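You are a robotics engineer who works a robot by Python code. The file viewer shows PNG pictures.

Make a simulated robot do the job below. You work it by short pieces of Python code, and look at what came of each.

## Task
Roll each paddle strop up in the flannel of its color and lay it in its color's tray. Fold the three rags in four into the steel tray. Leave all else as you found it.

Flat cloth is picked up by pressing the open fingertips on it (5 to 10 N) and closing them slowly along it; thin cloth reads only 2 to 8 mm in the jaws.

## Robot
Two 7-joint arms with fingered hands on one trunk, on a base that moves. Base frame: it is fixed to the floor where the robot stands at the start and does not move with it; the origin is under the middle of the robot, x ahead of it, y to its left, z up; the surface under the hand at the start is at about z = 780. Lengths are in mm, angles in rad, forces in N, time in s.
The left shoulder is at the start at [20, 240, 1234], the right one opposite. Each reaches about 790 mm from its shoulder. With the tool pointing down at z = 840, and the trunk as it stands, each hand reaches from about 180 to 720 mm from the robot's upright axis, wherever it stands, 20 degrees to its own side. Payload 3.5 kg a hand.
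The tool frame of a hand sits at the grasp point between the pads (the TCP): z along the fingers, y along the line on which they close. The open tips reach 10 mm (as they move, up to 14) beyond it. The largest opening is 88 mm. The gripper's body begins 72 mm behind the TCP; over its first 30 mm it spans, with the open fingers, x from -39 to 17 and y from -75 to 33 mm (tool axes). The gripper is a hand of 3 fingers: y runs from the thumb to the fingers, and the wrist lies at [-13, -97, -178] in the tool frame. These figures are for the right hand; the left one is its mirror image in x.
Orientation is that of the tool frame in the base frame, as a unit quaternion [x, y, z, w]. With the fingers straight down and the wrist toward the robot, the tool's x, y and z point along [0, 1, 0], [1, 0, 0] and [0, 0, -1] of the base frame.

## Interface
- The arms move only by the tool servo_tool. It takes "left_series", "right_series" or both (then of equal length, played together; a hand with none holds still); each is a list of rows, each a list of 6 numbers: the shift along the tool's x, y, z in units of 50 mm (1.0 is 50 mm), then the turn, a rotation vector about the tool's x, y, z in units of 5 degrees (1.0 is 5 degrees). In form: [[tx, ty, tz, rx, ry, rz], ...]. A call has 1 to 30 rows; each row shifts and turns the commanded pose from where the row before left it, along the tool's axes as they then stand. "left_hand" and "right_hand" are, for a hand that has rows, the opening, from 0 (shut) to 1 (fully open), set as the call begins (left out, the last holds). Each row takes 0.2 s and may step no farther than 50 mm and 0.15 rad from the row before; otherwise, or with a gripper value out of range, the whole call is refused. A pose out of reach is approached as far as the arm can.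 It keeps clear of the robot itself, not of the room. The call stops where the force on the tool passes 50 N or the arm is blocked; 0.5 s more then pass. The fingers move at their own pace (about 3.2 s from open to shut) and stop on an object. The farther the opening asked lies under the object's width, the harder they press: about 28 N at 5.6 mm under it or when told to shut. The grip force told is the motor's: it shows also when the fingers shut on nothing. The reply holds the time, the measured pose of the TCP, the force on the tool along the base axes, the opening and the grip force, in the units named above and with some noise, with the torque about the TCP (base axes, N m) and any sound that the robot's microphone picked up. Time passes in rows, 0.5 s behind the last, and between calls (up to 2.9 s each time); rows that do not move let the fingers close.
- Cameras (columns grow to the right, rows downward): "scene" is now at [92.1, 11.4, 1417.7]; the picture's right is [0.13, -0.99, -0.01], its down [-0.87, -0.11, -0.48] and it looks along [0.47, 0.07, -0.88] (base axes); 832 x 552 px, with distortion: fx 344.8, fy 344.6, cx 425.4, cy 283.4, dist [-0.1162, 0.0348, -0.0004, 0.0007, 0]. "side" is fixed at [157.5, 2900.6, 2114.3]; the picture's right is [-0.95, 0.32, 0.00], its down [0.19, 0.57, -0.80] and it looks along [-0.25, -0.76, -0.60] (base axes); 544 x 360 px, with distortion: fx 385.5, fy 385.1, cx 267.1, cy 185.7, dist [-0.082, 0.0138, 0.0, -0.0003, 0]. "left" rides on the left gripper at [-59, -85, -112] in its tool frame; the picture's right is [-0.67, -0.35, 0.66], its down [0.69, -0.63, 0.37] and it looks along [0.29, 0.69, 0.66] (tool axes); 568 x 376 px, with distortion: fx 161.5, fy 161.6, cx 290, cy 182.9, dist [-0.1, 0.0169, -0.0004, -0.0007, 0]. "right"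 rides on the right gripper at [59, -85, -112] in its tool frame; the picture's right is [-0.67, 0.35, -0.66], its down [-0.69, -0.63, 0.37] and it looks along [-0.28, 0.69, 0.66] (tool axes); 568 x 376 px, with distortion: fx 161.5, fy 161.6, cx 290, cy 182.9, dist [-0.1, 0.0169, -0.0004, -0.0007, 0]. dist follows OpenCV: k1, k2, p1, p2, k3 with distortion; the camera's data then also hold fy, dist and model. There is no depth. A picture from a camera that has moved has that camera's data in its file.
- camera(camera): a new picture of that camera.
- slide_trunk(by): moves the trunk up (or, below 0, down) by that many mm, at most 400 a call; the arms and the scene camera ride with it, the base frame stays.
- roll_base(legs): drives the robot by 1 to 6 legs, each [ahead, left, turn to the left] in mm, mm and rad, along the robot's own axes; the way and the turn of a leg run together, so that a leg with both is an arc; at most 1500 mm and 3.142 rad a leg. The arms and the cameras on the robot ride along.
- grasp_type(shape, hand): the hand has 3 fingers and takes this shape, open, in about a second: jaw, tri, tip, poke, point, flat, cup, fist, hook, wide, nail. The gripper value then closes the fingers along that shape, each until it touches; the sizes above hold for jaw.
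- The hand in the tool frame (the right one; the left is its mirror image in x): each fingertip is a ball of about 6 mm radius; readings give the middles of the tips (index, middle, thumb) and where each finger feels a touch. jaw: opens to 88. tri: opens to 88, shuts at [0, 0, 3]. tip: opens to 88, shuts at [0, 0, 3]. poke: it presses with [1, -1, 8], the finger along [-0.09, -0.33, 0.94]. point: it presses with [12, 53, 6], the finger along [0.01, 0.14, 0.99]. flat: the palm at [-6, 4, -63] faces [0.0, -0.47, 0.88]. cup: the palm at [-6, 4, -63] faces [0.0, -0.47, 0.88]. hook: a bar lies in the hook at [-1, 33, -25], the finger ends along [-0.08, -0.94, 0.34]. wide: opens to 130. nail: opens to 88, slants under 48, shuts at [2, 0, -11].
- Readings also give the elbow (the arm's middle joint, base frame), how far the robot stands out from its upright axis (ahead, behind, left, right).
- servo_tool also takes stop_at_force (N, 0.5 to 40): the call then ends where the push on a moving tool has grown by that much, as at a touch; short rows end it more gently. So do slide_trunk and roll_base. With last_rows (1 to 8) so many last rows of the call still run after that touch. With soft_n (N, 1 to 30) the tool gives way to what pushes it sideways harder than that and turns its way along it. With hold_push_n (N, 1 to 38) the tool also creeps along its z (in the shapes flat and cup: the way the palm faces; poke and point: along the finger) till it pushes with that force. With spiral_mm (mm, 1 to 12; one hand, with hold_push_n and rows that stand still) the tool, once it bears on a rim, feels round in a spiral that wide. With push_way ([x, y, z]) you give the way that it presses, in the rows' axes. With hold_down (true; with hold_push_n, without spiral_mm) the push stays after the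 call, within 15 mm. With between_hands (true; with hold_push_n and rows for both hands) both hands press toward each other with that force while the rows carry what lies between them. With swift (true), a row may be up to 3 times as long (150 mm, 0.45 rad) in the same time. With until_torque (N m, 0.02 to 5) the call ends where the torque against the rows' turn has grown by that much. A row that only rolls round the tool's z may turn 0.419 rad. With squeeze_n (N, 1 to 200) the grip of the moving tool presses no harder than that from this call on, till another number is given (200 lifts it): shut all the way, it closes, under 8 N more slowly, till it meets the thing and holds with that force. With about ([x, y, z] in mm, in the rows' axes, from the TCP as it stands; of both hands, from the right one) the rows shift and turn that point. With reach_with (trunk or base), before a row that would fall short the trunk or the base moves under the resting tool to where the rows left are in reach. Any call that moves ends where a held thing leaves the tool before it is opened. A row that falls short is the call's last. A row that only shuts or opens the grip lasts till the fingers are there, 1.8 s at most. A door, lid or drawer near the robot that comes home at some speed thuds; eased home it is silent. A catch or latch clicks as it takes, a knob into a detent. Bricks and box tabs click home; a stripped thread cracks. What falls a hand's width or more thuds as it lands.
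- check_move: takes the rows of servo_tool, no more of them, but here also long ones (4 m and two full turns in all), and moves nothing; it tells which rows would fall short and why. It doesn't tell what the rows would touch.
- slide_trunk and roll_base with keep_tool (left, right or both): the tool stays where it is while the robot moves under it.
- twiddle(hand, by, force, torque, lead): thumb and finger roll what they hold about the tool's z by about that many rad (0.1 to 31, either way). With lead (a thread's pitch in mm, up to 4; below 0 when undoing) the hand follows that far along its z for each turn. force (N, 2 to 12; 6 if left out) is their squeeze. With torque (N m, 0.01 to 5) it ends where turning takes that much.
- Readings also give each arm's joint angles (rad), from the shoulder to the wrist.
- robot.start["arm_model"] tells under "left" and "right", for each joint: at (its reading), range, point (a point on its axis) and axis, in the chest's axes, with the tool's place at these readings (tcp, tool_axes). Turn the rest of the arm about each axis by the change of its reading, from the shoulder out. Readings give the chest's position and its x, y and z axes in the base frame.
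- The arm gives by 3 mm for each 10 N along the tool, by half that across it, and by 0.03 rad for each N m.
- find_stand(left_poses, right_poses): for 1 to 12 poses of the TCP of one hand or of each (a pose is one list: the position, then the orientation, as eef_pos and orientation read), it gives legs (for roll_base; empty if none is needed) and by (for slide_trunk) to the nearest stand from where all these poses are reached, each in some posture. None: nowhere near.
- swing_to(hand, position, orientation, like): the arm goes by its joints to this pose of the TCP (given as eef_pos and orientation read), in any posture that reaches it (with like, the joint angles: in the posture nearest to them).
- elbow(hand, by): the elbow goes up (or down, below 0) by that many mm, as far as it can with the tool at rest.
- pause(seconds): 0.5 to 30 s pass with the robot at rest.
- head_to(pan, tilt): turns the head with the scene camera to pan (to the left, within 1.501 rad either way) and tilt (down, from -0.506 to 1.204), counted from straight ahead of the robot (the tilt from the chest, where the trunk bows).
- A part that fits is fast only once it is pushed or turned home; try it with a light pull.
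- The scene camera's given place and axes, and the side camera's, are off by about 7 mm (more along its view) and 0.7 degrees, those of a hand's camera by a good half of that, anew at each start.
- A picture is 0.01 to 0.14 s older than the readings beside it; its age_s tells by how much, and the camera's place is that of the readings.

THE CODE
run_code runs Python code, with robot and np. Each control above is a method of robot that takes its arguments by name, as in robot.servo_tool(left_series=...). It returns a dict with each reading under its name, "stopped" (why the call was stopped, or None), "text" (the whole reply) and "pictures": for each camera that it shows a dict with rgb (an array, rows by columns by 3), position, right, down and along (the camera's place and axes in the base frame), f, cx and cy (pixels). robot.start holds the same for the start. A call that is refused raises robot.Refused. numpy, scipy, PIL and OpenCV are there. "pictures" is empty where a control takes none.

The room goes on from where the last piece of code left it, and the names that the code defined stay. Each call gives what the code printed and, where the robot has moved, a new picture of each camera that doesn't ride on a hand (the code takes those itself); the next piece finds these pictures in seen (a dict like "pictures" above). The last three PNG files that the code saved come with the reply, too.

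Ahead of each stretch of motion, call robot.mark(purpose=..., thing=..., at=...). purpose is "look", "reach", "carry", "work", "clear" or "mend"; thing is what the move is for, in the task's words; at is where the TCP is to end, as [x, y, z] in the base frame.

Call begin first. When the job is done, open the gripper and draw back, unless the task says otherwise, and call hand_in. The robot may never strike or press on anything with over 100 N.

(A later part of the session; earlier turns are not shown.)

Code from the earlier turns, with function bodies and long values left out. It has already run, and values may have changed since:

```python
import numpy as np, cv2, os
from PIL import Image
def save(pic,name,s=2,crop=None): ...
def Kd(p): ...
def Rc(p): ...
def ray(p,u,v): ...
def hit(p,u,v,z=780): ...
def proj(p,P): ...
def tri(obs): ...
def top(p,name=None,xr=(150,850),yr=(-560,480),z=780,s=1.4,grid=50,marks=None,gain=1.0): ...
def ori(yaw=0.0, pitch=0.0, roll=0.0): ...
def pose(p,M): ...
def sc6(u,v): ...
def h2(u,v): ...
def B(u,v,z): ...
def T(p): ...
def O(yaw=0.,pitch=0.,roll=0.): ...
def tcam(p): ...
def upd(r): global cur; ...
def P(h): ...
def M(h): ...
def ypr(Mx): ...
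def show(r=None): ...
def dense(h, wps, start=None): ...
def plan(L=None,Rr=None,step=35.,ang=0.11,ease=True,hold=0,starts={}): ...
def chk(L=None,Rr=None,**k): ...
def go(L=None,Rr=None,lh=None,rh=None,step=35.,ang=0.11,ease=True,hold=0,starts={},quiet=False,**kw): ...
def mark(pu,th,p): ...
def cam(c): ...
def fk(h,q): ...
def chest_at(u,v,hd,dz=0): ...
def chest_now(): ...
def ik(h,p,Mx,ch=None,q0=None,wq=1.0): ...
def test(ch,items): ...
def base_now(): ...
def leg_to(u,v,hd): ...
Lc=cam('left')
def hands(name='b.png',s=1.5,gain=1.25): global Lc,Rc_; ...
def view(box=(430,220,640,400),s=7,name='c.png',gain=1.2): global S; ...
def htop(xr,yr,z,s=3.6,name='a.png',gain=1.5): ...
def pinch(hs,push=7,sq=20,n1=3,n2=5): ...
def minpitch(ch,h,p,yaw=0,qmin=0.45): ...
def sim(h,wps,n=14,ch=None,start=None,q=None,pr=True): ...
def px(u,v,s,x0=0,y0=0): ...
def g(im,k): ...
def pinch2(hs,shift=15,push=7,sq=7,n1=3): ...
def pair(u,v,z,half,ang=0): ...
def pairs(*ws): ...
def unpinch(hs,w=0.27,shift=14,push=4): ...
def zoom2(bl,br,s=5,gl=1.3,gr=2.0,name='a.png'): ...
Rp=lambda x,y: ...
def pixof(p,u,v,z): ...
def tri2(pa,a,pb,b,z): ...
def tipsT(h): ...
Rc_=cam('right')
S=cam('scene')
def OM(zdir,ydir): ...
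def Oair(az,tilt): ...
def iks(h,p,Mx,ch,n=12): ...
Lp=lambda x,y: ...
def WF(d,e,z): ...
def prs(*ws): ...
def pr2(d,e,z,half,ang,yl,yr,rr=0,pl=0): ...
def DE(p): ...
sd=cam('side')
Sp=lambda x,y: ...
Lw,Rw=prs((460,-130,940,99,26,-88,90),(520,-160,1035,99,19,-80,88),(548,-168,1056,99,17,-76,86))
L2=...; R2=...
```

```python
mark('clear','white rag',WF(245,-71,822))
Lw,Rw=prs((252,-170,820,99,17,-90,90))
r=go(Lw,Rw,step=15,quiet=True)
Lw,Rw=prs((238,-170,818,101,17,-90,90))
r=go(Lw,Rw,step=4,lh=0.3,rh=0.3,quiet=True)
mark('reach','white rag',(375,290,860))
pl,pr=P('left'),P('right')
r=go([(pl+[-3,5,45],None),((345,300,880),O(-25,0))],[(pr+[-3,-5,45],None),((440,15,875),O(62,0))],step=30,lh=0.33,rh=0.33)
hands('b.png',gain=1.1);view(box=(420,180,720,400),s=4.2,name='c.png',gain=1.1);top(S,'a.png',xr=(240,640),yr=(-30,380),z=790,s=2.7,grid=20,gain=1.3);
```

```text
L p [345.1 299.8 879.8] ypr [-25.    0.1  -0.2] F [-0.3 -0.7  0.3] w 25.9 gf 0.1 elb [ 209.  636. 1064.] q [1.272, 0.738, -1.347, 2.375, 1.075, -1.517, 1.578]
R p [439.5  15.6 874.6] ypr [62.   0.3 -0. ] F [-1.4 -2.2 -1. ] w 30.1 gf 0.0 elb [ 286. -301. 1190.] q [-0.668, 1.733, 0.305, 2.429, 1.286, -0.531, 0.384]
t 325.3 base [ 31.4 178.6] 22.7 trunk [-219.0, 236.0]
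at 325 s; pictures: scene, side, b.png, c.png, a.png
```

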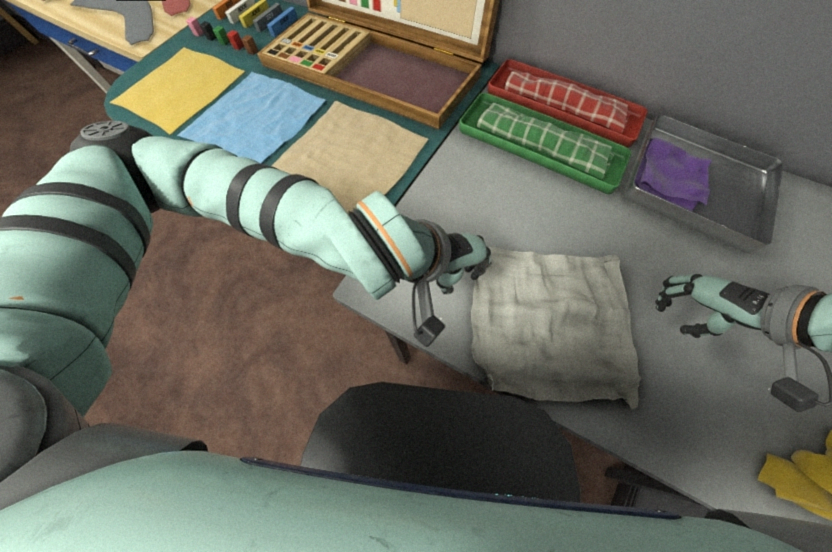

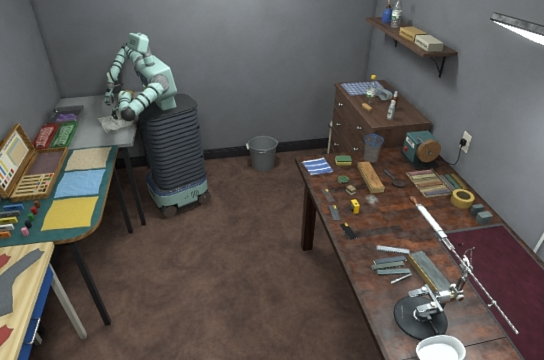

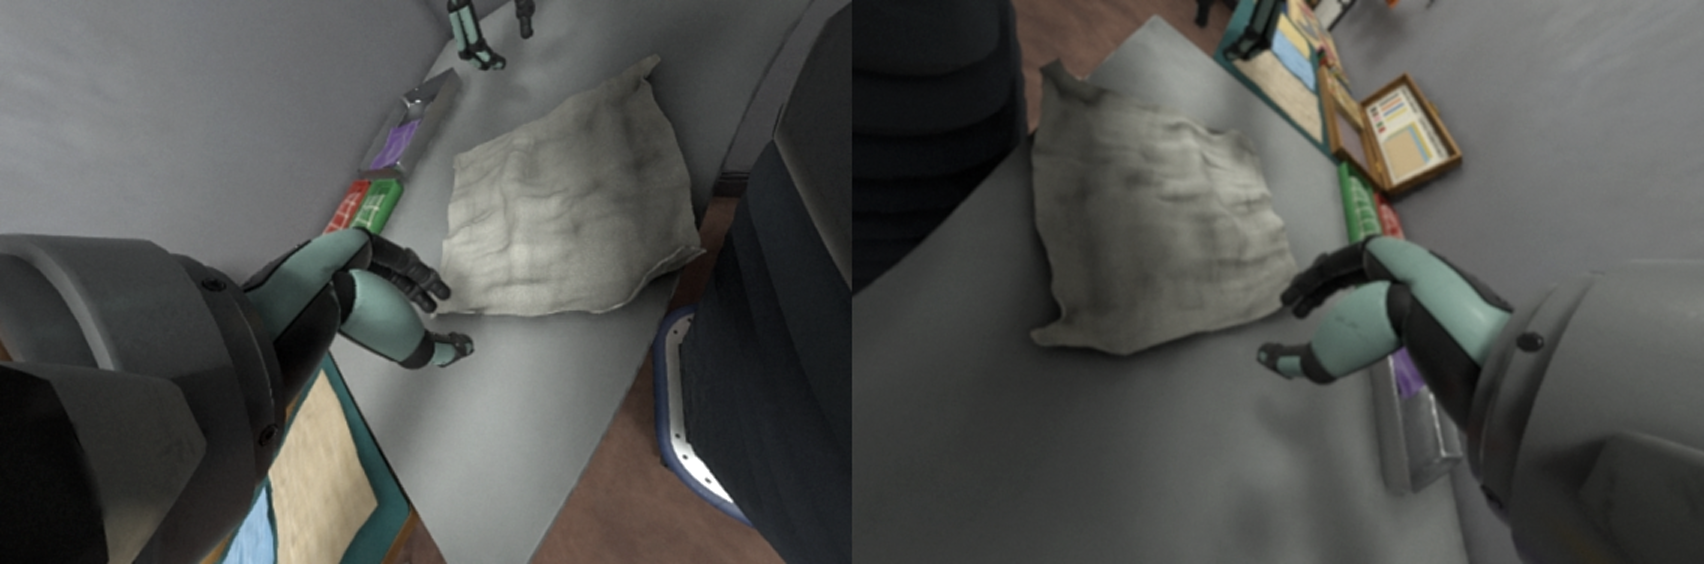

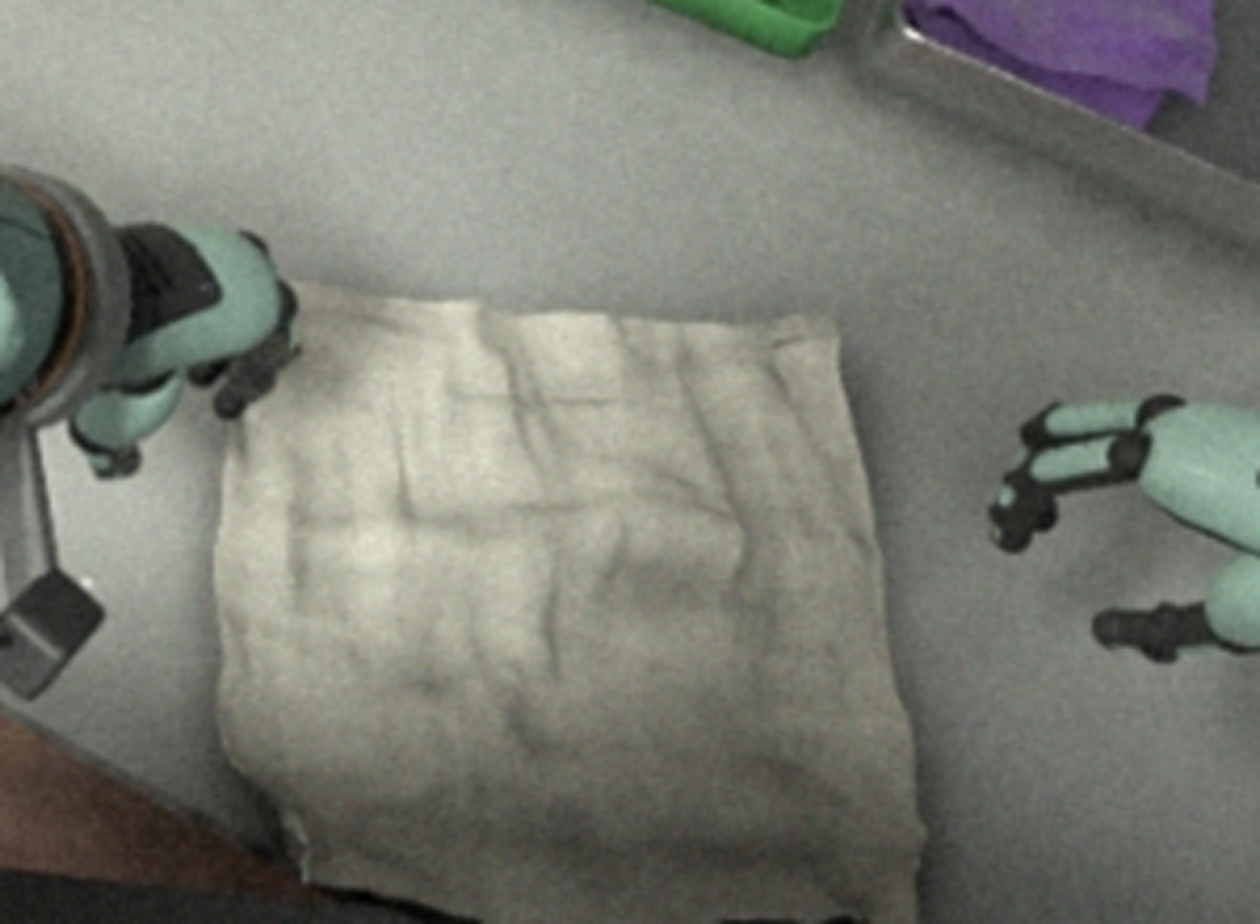

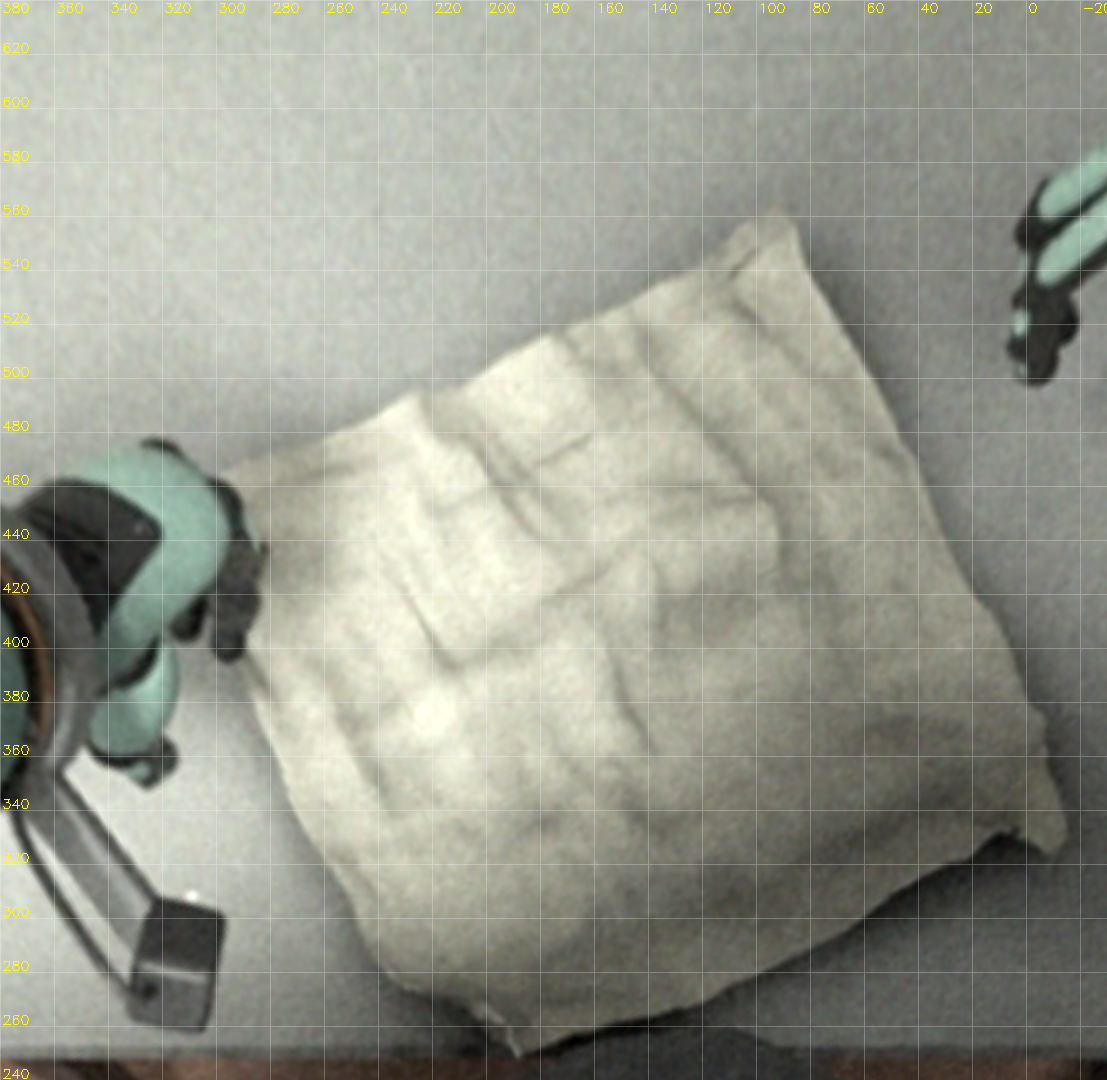

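```python
print('E',hit(Lc,432/1.5,317/1.5,788),'K',hit(Lc,456/1.5,155/1.5,788),'F',hit(Rc_,(1033-852)/1.5,338/1.5,790))
a=top(Lc,None,xr=(240,480),yr=(160,360),z=785,s=4,grid=20,gain=1.2);b=top(Rc_,None,xr=(320,560),yr=(-50,150),z=785,s=4,grid=20,gain=1.7)
Image.fromarray(np.hstack([a,b])).save('a.png')
WL=[((350,262,835),O(15,0)),((348,254,794),O(22,0))];WR=[((438,42,835),O(32,0)),((437.5,47,794),O(24,0))]
print(chk(WL,WR));o=sim('left',WL,n=4);o=sim('right',WR,n=4)
```

```text
E [444.1 318.  788. ] K [564.8  80.1 788. ] F [319.5  -2.8 790. ]
right hand would fall short: row 9 (row 9: joint 1, 2 at its end (1 is at the shoulder); short by 17.0 mm and 0.052 rad; another posture of the arm reaches the last pose; with reach_with the robot looks for a place from which the rows are in reach)
left fingertips at the last pose, as now bent (base frame): [[399.0, 206.0, 790.0], [396.0, 220.0, 790.0], [358.0, 201.0, 791.0]]
right fingertips at the last pose, as now bent (base frame): [[458.0, -1.0, 791.0], [461.0, -15.0, 791.0], [419.0, -17.0, 793.0]]
[345. 300. 880.] 0.0 [ 210.  635. 1064.] [ 263.  353. 1057.] [1.27, 0.74, -1.35, 2.37, 1.07, -1.51, 1.57]
[349. 276. 857.] 0.0 [ 238.  584. 1027.] [ 253.  298. 1035.] [1.23, 0.52, -1.41, 2.3, 1.1, -1.95, 2.12]
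[350. 262. 835.] 0.0 [ 251.  536. 1000.] [ 253.  249. 1013.] [1.2, 0.34, -1.44, 2.17, 1.28, -2.35, 2.66]
[350. 256. 814.] 0.0 [247. 525. 986.] [254. 238. 992.] [1.16, 0.29, -1.48, 2.11, 1.25, -2.37, 2.72]
[348. 254. 794.] 0.0 [242. 517. 974.] [253. 230. 972.] [1.13, 0.26, -1.51, 2.05, 1.22, -2.37, 2.78]
[440.  16. 875.] 0.0 [ 292. -302. 1190.] [ 405.  -77. 1052.] [-0.65, 1.74, 0.28, 2.43, 1.26, -0.52, 0.41]
[439.  32. 855.] 12.3 [ 266. -307. 1065.] [ 397.  -54. 1029.] [-0.25, 1.33, -0.02, 2.46, 1.17, -1.03, 0.73]
[438.  42. 835.] 20.6 [ 218. -249.  935.] [ 387.  -27. 1005.] [-0.16, 0.82, -0.01, 2.46, 1.08, -1.55, 0.88]
[438.  46. 815.] 13.5 [ 177. -202.  890.] [373. -14. 986.] [-0.19, 0.57, -0.0, 2.46, 0.93, -1.67, 0.81]
[438.  47. 794.] 3.0 [ 139. -162.  869.] [357.  -4. 970.] [-0.24, 0.38, -0.01, 2.46, 0.77, -1.68, 0.74]
at 325 s; pictures: scene, side, a.png
```

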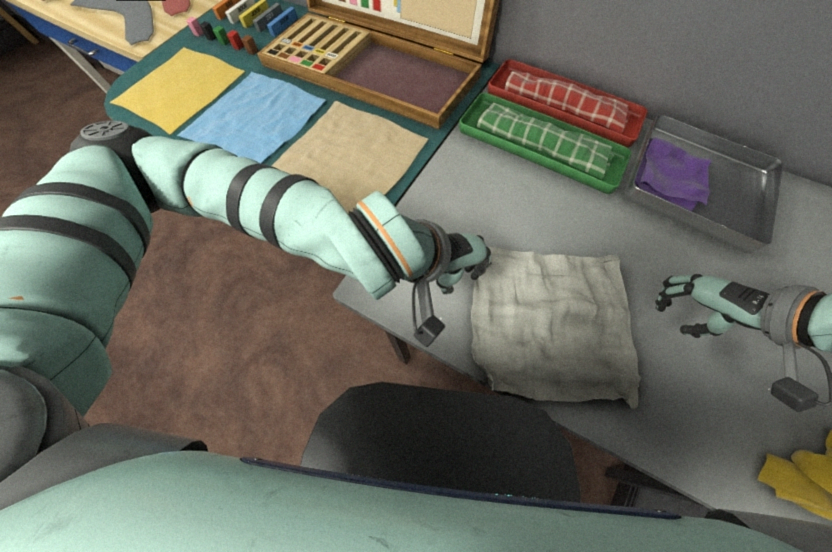

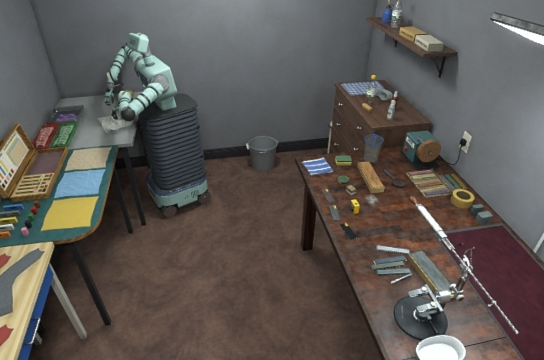

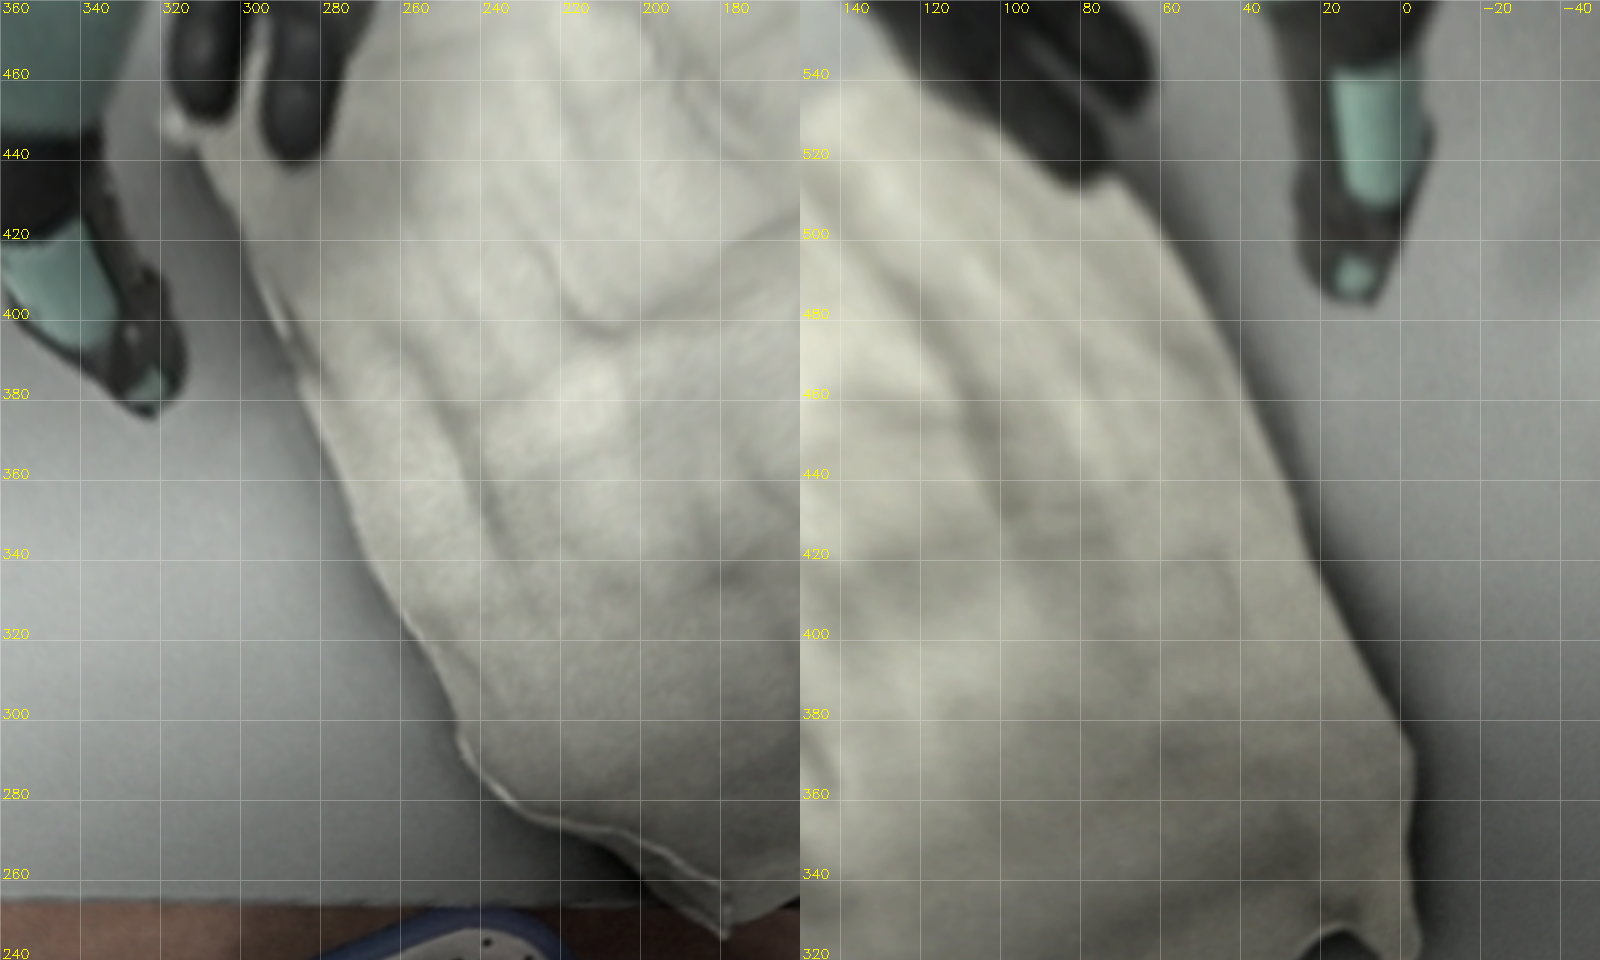

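```python
mark('reach','white rag',(437,47,794))
r=upd(robot.elbow(hand='right',by=-210));show(r)
r=upd(robot.roll_base(legs=[leg_to(-55,75,22.7)],keep_tool='both'));show(r);print(r['stopped'])
bu,bv,bh=base_now()
print(chk(WL,WR));o=sim('left',WL,n=2);o=sim('right',WR,n=2)
hands('b.png',gain=1.1);S=cam('scene');top(S,'a.png',xr=(240,640),yr=(-30,380),z=787,s=2.7,grid=20,gain=1.3);
```

```text
L p [345.  299.9 879.9] ypr [-25.2   0.1  -0.2] F [-0.2  0.4 -0.2] w 25.9 gf 0.0 elb [ 210.  636. 1064.] q [1.274, 0.738, -1.347, 2.377, 1.077, -1.518, 1.578]
R p [438.9  15.8 874.9] ypr [61.7  0.4 -0. ] F [-0.5 -1.2  0.5] w 30.1 gf 0.0 elb [ 215. -285.  987.] q [-0.272, 0.986, 0.288, 2.459, 1.606, -1.429, 0.26]
t 326.7 base [ 31.4 178.6] 22.7 trunk [-219.0, 236.0]
L p [346.3 300.5 879.3] ypr [-25.    0.1  -0.2] F [-0.6  0.   0.4] w 25.9 gf 0.0 elb [  81.  575. 1097.] q [1.276, 0.962, -1.267, 2.075, 1.223, -1.082, 0.998]
R p [439.7  15.3 874.7] ypr [61.9  0.1  0. ] F [-2.4 -2.3  1.5] w 30.1 gf 0.1 elb [ 261. -309.  963.] q [0.33, 0.939, -0.162, 2.189, 1.489, -1.545, 0.49]
t 329.9 base [-51.4  73.8] 22.8 trunk [-219.0, 236.0]
None
every row is in reach
left fingertips at the last pose, as now bent (base frame): [[399.0, 206.0, 790.0], [396.0, 219.0, 790.0], [358.0, 200.0, 791.0]]
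right fingertips at the last pose, as now bent (base frame): [[459.0, -1.0, 791.0], [462.0, -15.0, 791.0], [420.0, -18.0, 792.0]]
[346. 301. 879.] 0.0 [  83.  573. 1096.] [ 264.  354. 1057.] [1.27, 0.96, -1.27, 2.07, 1.22, -1.08, 0.99]
[350. 262. 835.] 0.0 [ 132.  509. 1030.] [ 253.  249. 1013.] [1.19, 0.63, -1.3, 2.03, 1.07, -1.82, 2.09]
[348. 254. 794.] 0.0 [ 132.  488. 1002.] [253. 230. 972.] [1.13, 0.54, -1.35, 1.94, 0.99, -1.88, 2.23]
[440.  15. 875.] 0.0 [ 264. -310.  961.] [ 405.  -77. 1052.] [0.33, 0.93, -0.17, 2.19, 1.49, -1.55, 0.49]
[438.  42. 835.] 0.0 [ 244. -259.  906.] [ 363.  -20. 1013.] [0.33, 0.69, -0.31, 2.23, 1.0, -1.79, 1.12]
[438.  47. 794.] 0.0 [ 223. -246.  887.] [354.  -4. 972.] [0.28, 0.61, -0.38, 2.16, 0.78, -1.74, 1.2]
at 330 s; pictures: scene, side, b.png, a.png
```

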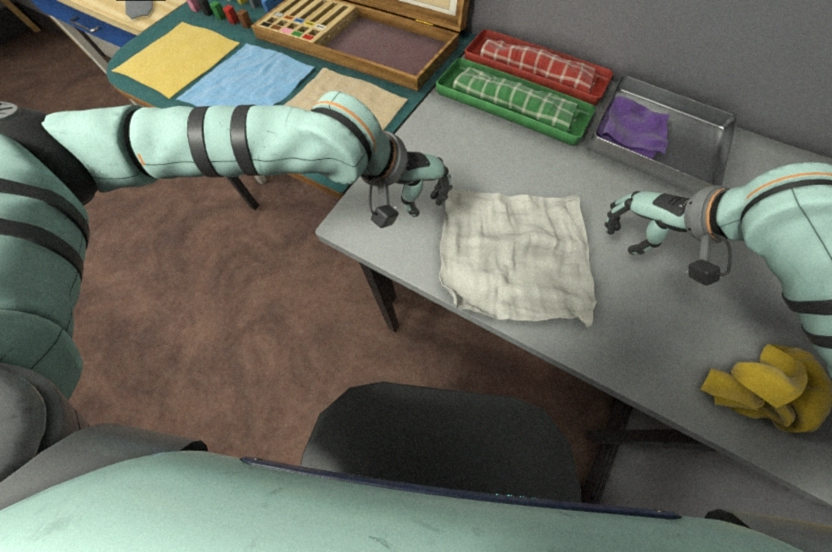

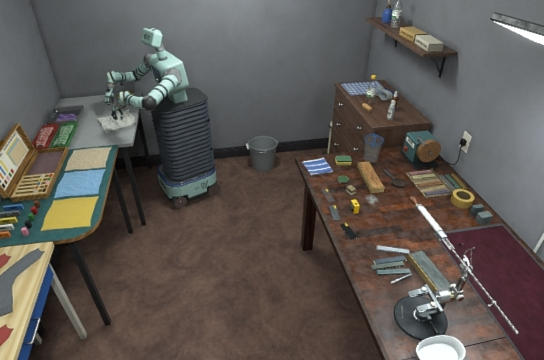

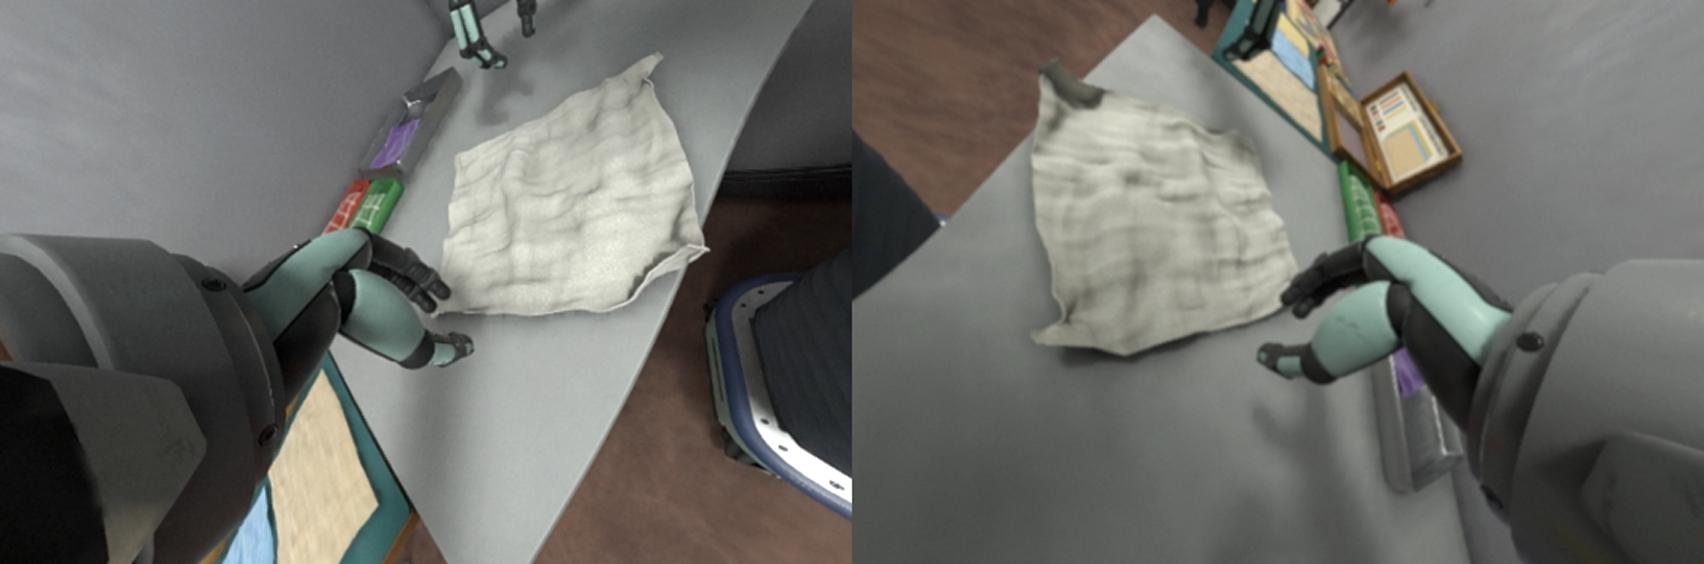

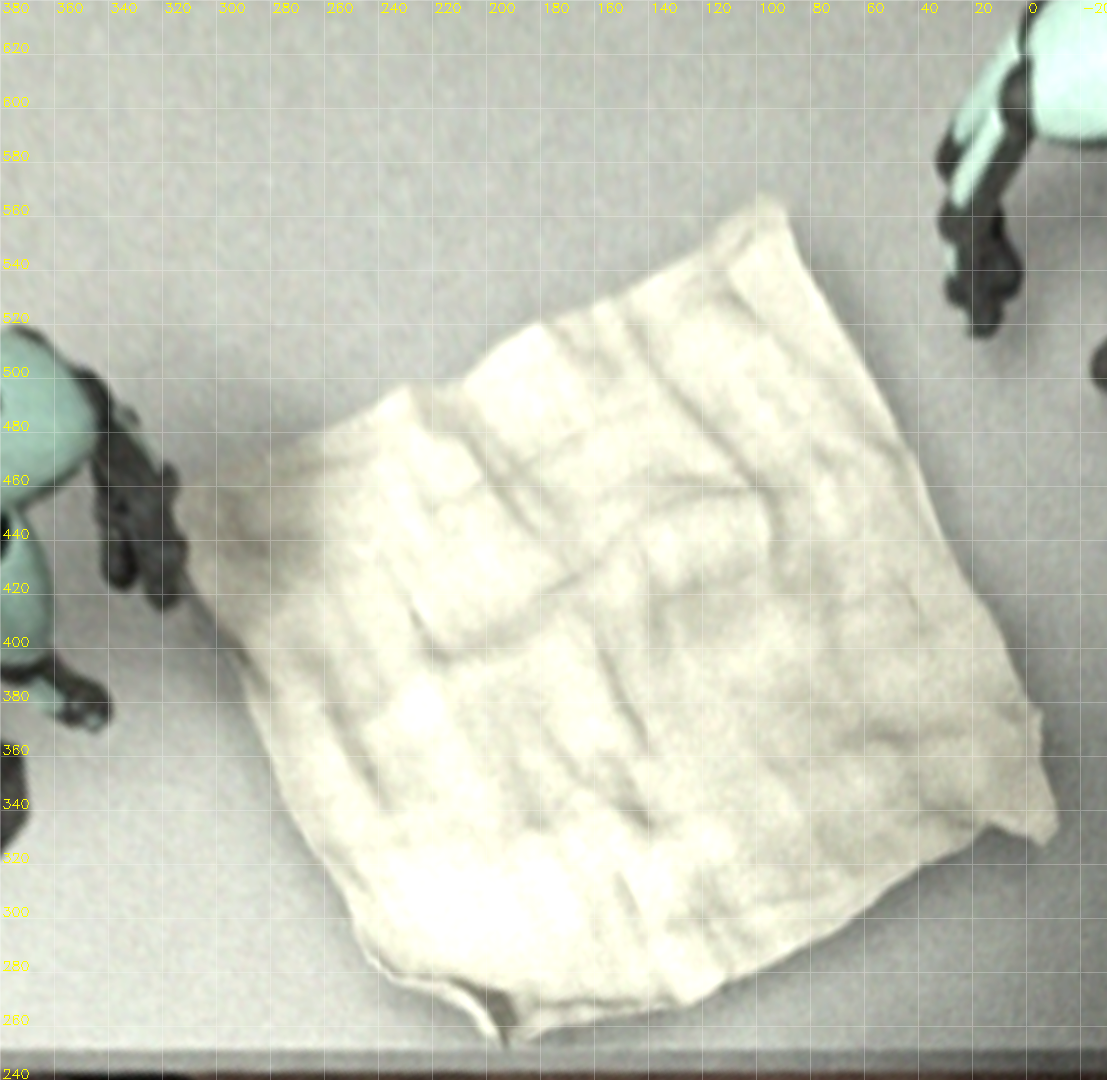

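```python
WL=[((341,258,835),O(17,0)),((339,252,794),O(24,0))];WR=[((441,46,835),O(32,0)),((441,50,794),O(26,0))]
mark('reach','white rag',(339,252,794))
r=go(WL,WR,step=22,lh=0.36,rh=0.34)
hands('b.png',gain=1.1)
a=top(Lc,None,xr=(290,390),yr=(200,300),z=783,s=8,grid=10,gain=1.0,marks=tipsT('left'));b=top(Rc_,None,xr=(390,490),yr=(0,100),z=783,s=8,grid=10,gain=1.4,marks=tipsT('right'))
Image.fromarray(np.hstack([a,b])).save('a.png')
```

```text
L p [338.8 251.9 794.1] ypr [23.7 -0.  -0.2] F [-0.3 -0.1  0.7] w 29.4 gf 0.1 elb [ 135.  489. 1009.] q [1.164, 0.536, -1.396, 1.969, 1.035, -1.929, 2.335]
R p [442.   50.  794.3] ypr [26.   0.2  0.1] F [-1.1 -2.7  0.9] w 30.7 gf 0.0 elb [ 232. -251.  898.] q [0.307, 0.66, -0.403, 2.149, 0.81, -1.691, 1.19]
t 333.1 base [-51.2  74. ] 22.8 trunk [-219.0, 236.0]
at 333 s; pictures: scene, side, b.png, a.png
```

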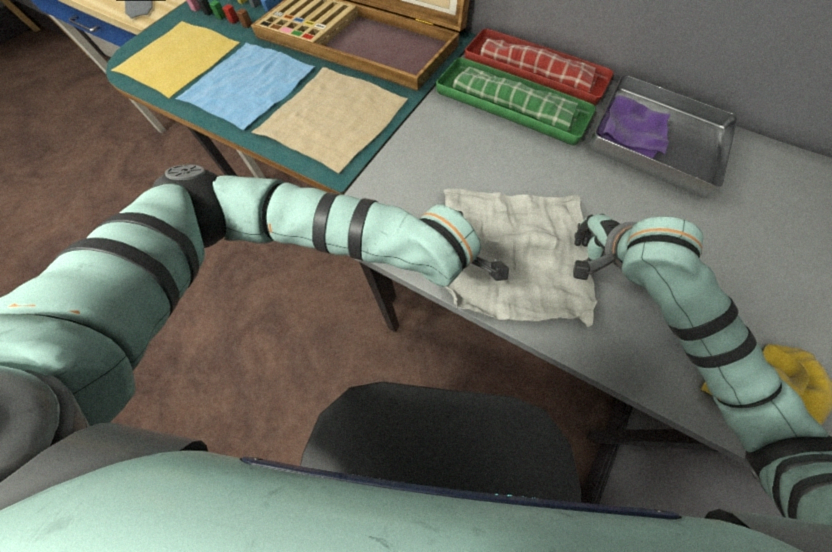

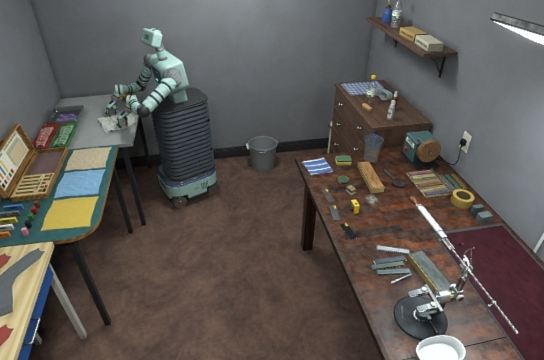

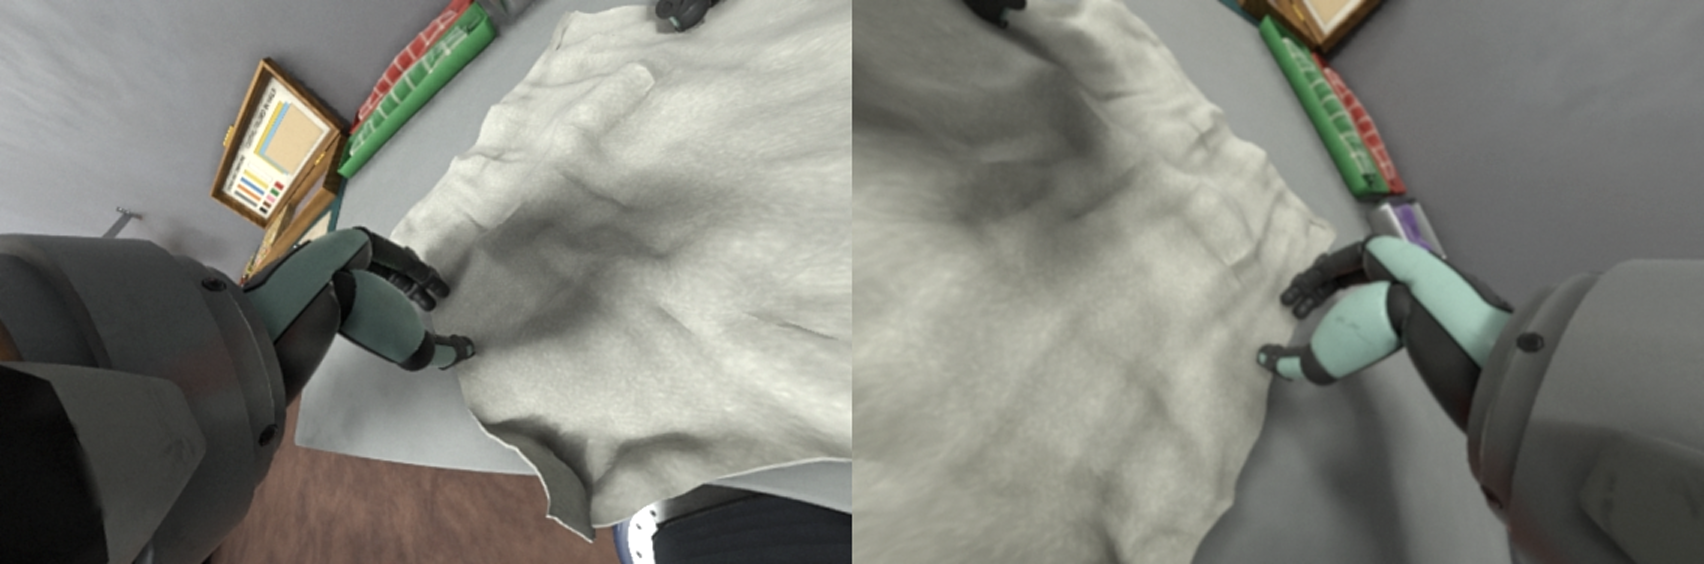

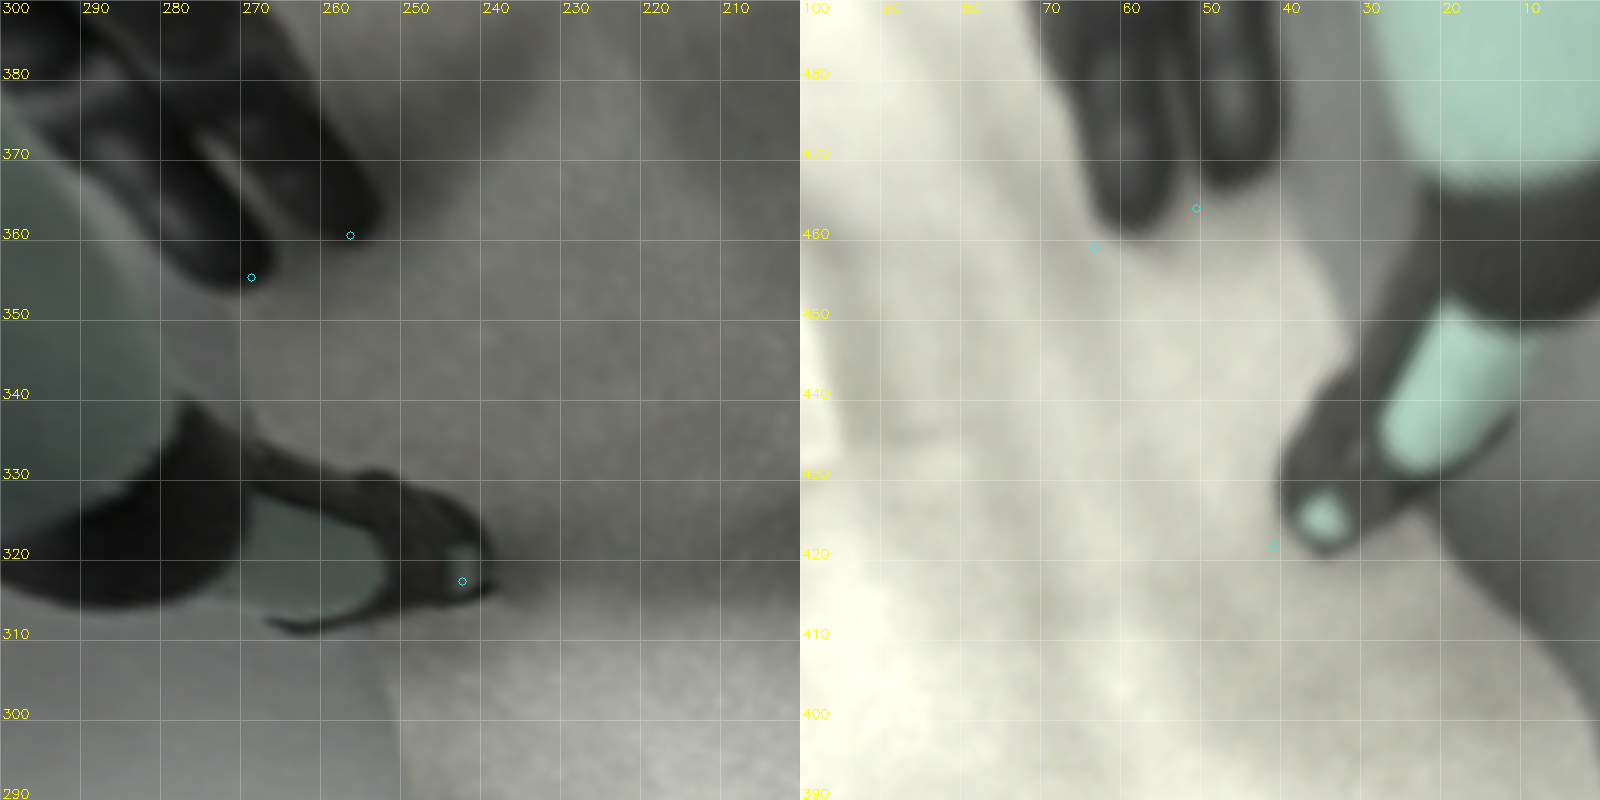

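```python
mark('work','white rag',(339,252,791))
st=pinch(['left','right'],push=7,sq=8,n2=6)
c=DE((P('left')+P('right'))/2);D=np.linalg.norm(P('left')-P('right'));print(c,D)
hf=D/2+1.5
Lw,Rw=prs((c[0]+2,c[1],840,hf,26,-3,0),(c[0]+8,c[1],925,hf,24,-4,2))
mark('work','white rag',Lw[-1][0])
r=go(Lw,Rw,step=24,starts=st)
hands('b.png',gain=1.1);view(box=(400,130,660,340),s=4.5,name='c.png',gain=1.1);sd=cam('side');save(g(sd['rgb'],1.2),'a.png',12,(85,65,160,145))
```

```text
pressed [(array([338.5, 252.2, 790.9]), 6.7, 30.7), (array([441.2,  49.6, 790.6]), 3.6, 31.0)] None
shut [(array([338.2, 252. , 790.7]), 6.6, 0.0, 7.6), (array([441.3,  49.9, 791.9]), 6.9, 0.0, 8.0)] None
[ 437. -100.  791.] 226.89777433901813
L p [351.6 259.  924.3] ypr [20.5 -0.1 -0.1] F [ 0.8  0.5 -1.1] w 0.0 gf 7.7 elb [ 156.  506. 1085.] q [1.381, 0.637, -1.192, 2.112, 1.45, -2.11, 2.33]
R p [445.2  49.7 923.9] ypr [26.  -0.4 -0. ] F [-0.8 -1.6 -0.9] w 0.0 gf 8.3 elb [ 302. -233.  942.] q [0.567, 0.738, -0.258, 2.316, 1.384, -2.244, 1.546]
t 340.1 base [-51.2  74. ] 22.8 trunk [-219.0, 236.0]
at 342 s; pictures: scene, side, b.png, c.png, a.png
```

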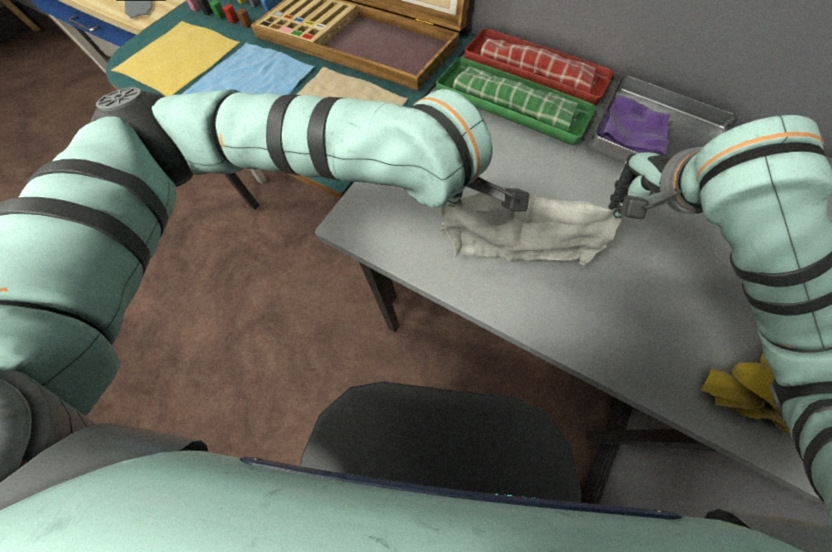

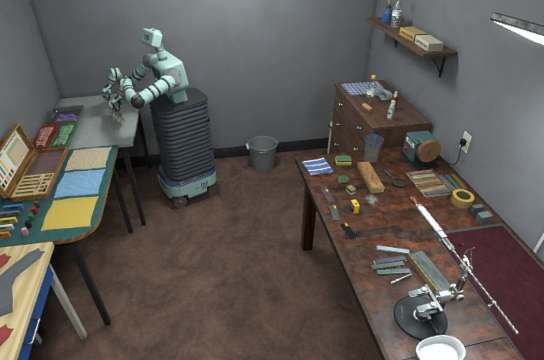

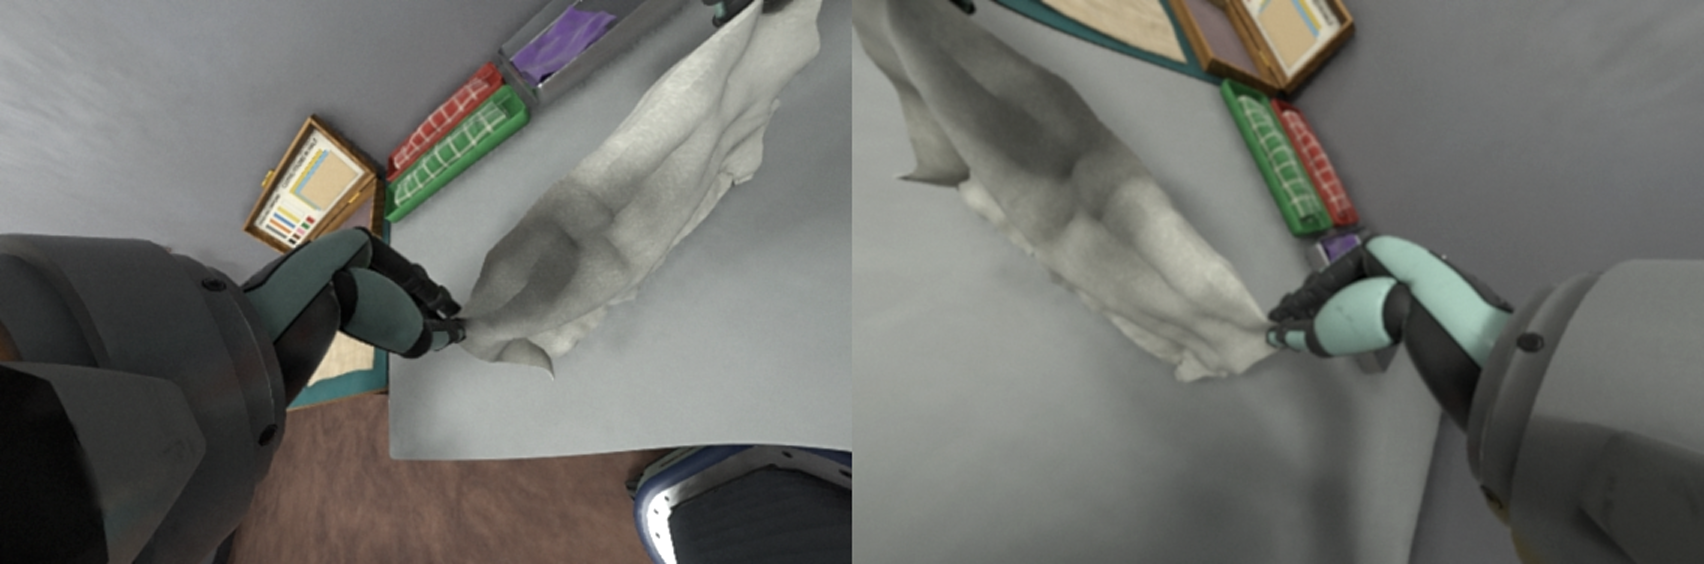

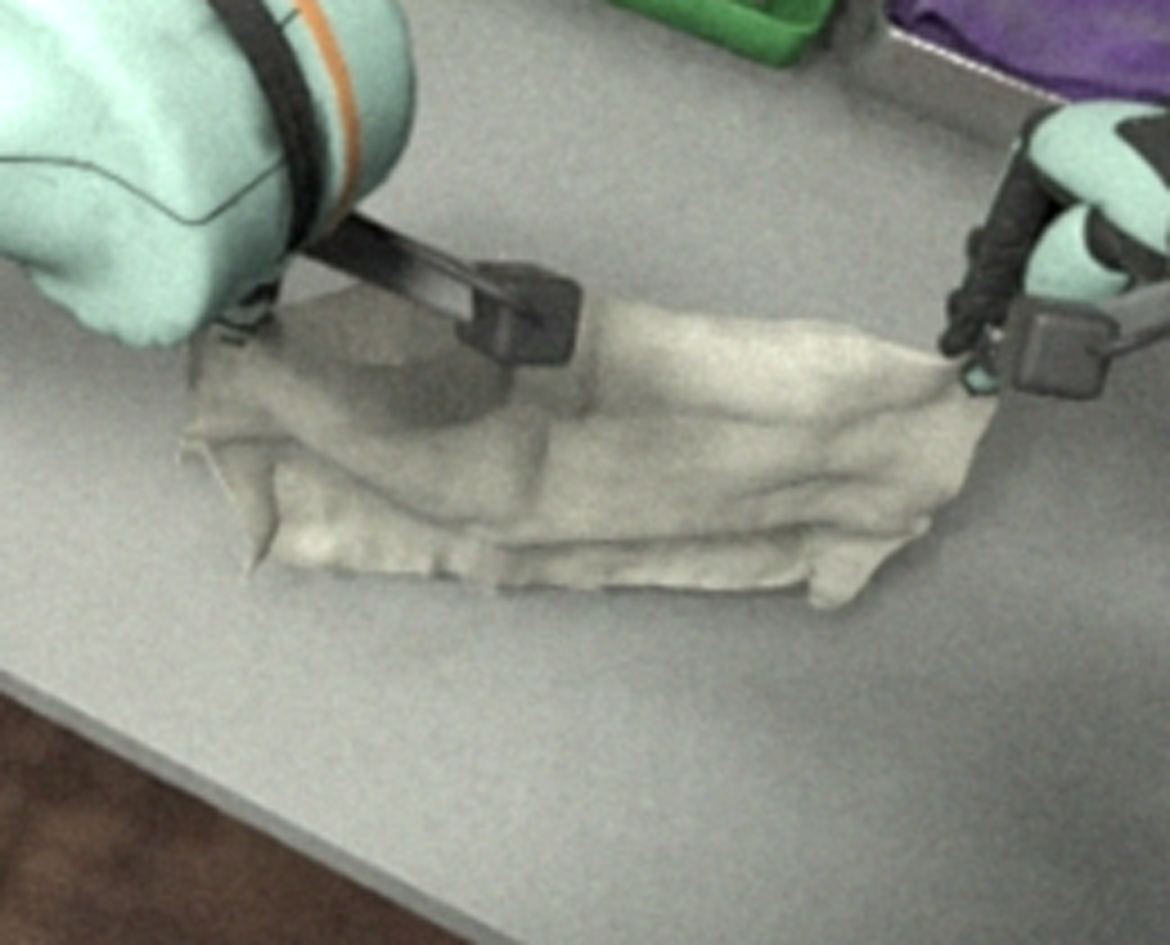

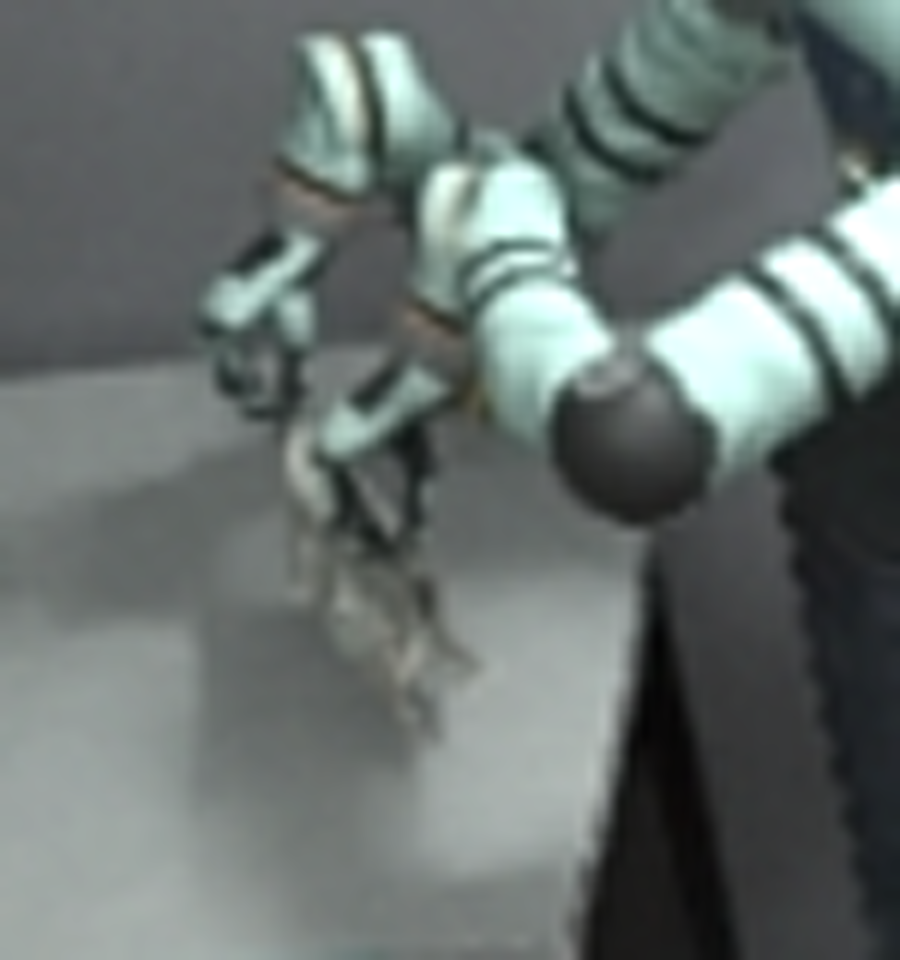

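```python
show()
print(bu,bv,bh)
p=cam('scene'); save(p['rgb'],'a.png',2)
hands('b.png')
```

```text
L p [351.6 259.  924.3] ypr [20.5 -0.1 -0.1] F [ 0.8  0.5 -1.1] w 0.0 gf 7.7 elb [ 156.  506. 1085.] q [1.381, 0.637, -1.192, 2.112, 1.45, -2.11, 2.33]
R p [445.2  49.7 923.9] ypr [26.  -0.4 -0. ] F [-0.8 -1.6 -0.9] w 0.0 gf 8.3 elb [ 302. -233.  942.] q [0.567, 0.738, -0.258, 2.316, 1.384, -2.244, 1.546]
t 340.1 base [-51.2  74. ] 22.8 trunk [-219.0, 236.0]
-51.418591478933315 73.8482799415299 22.783381570966814
at 342 s; pictures: a.png, b.png
```

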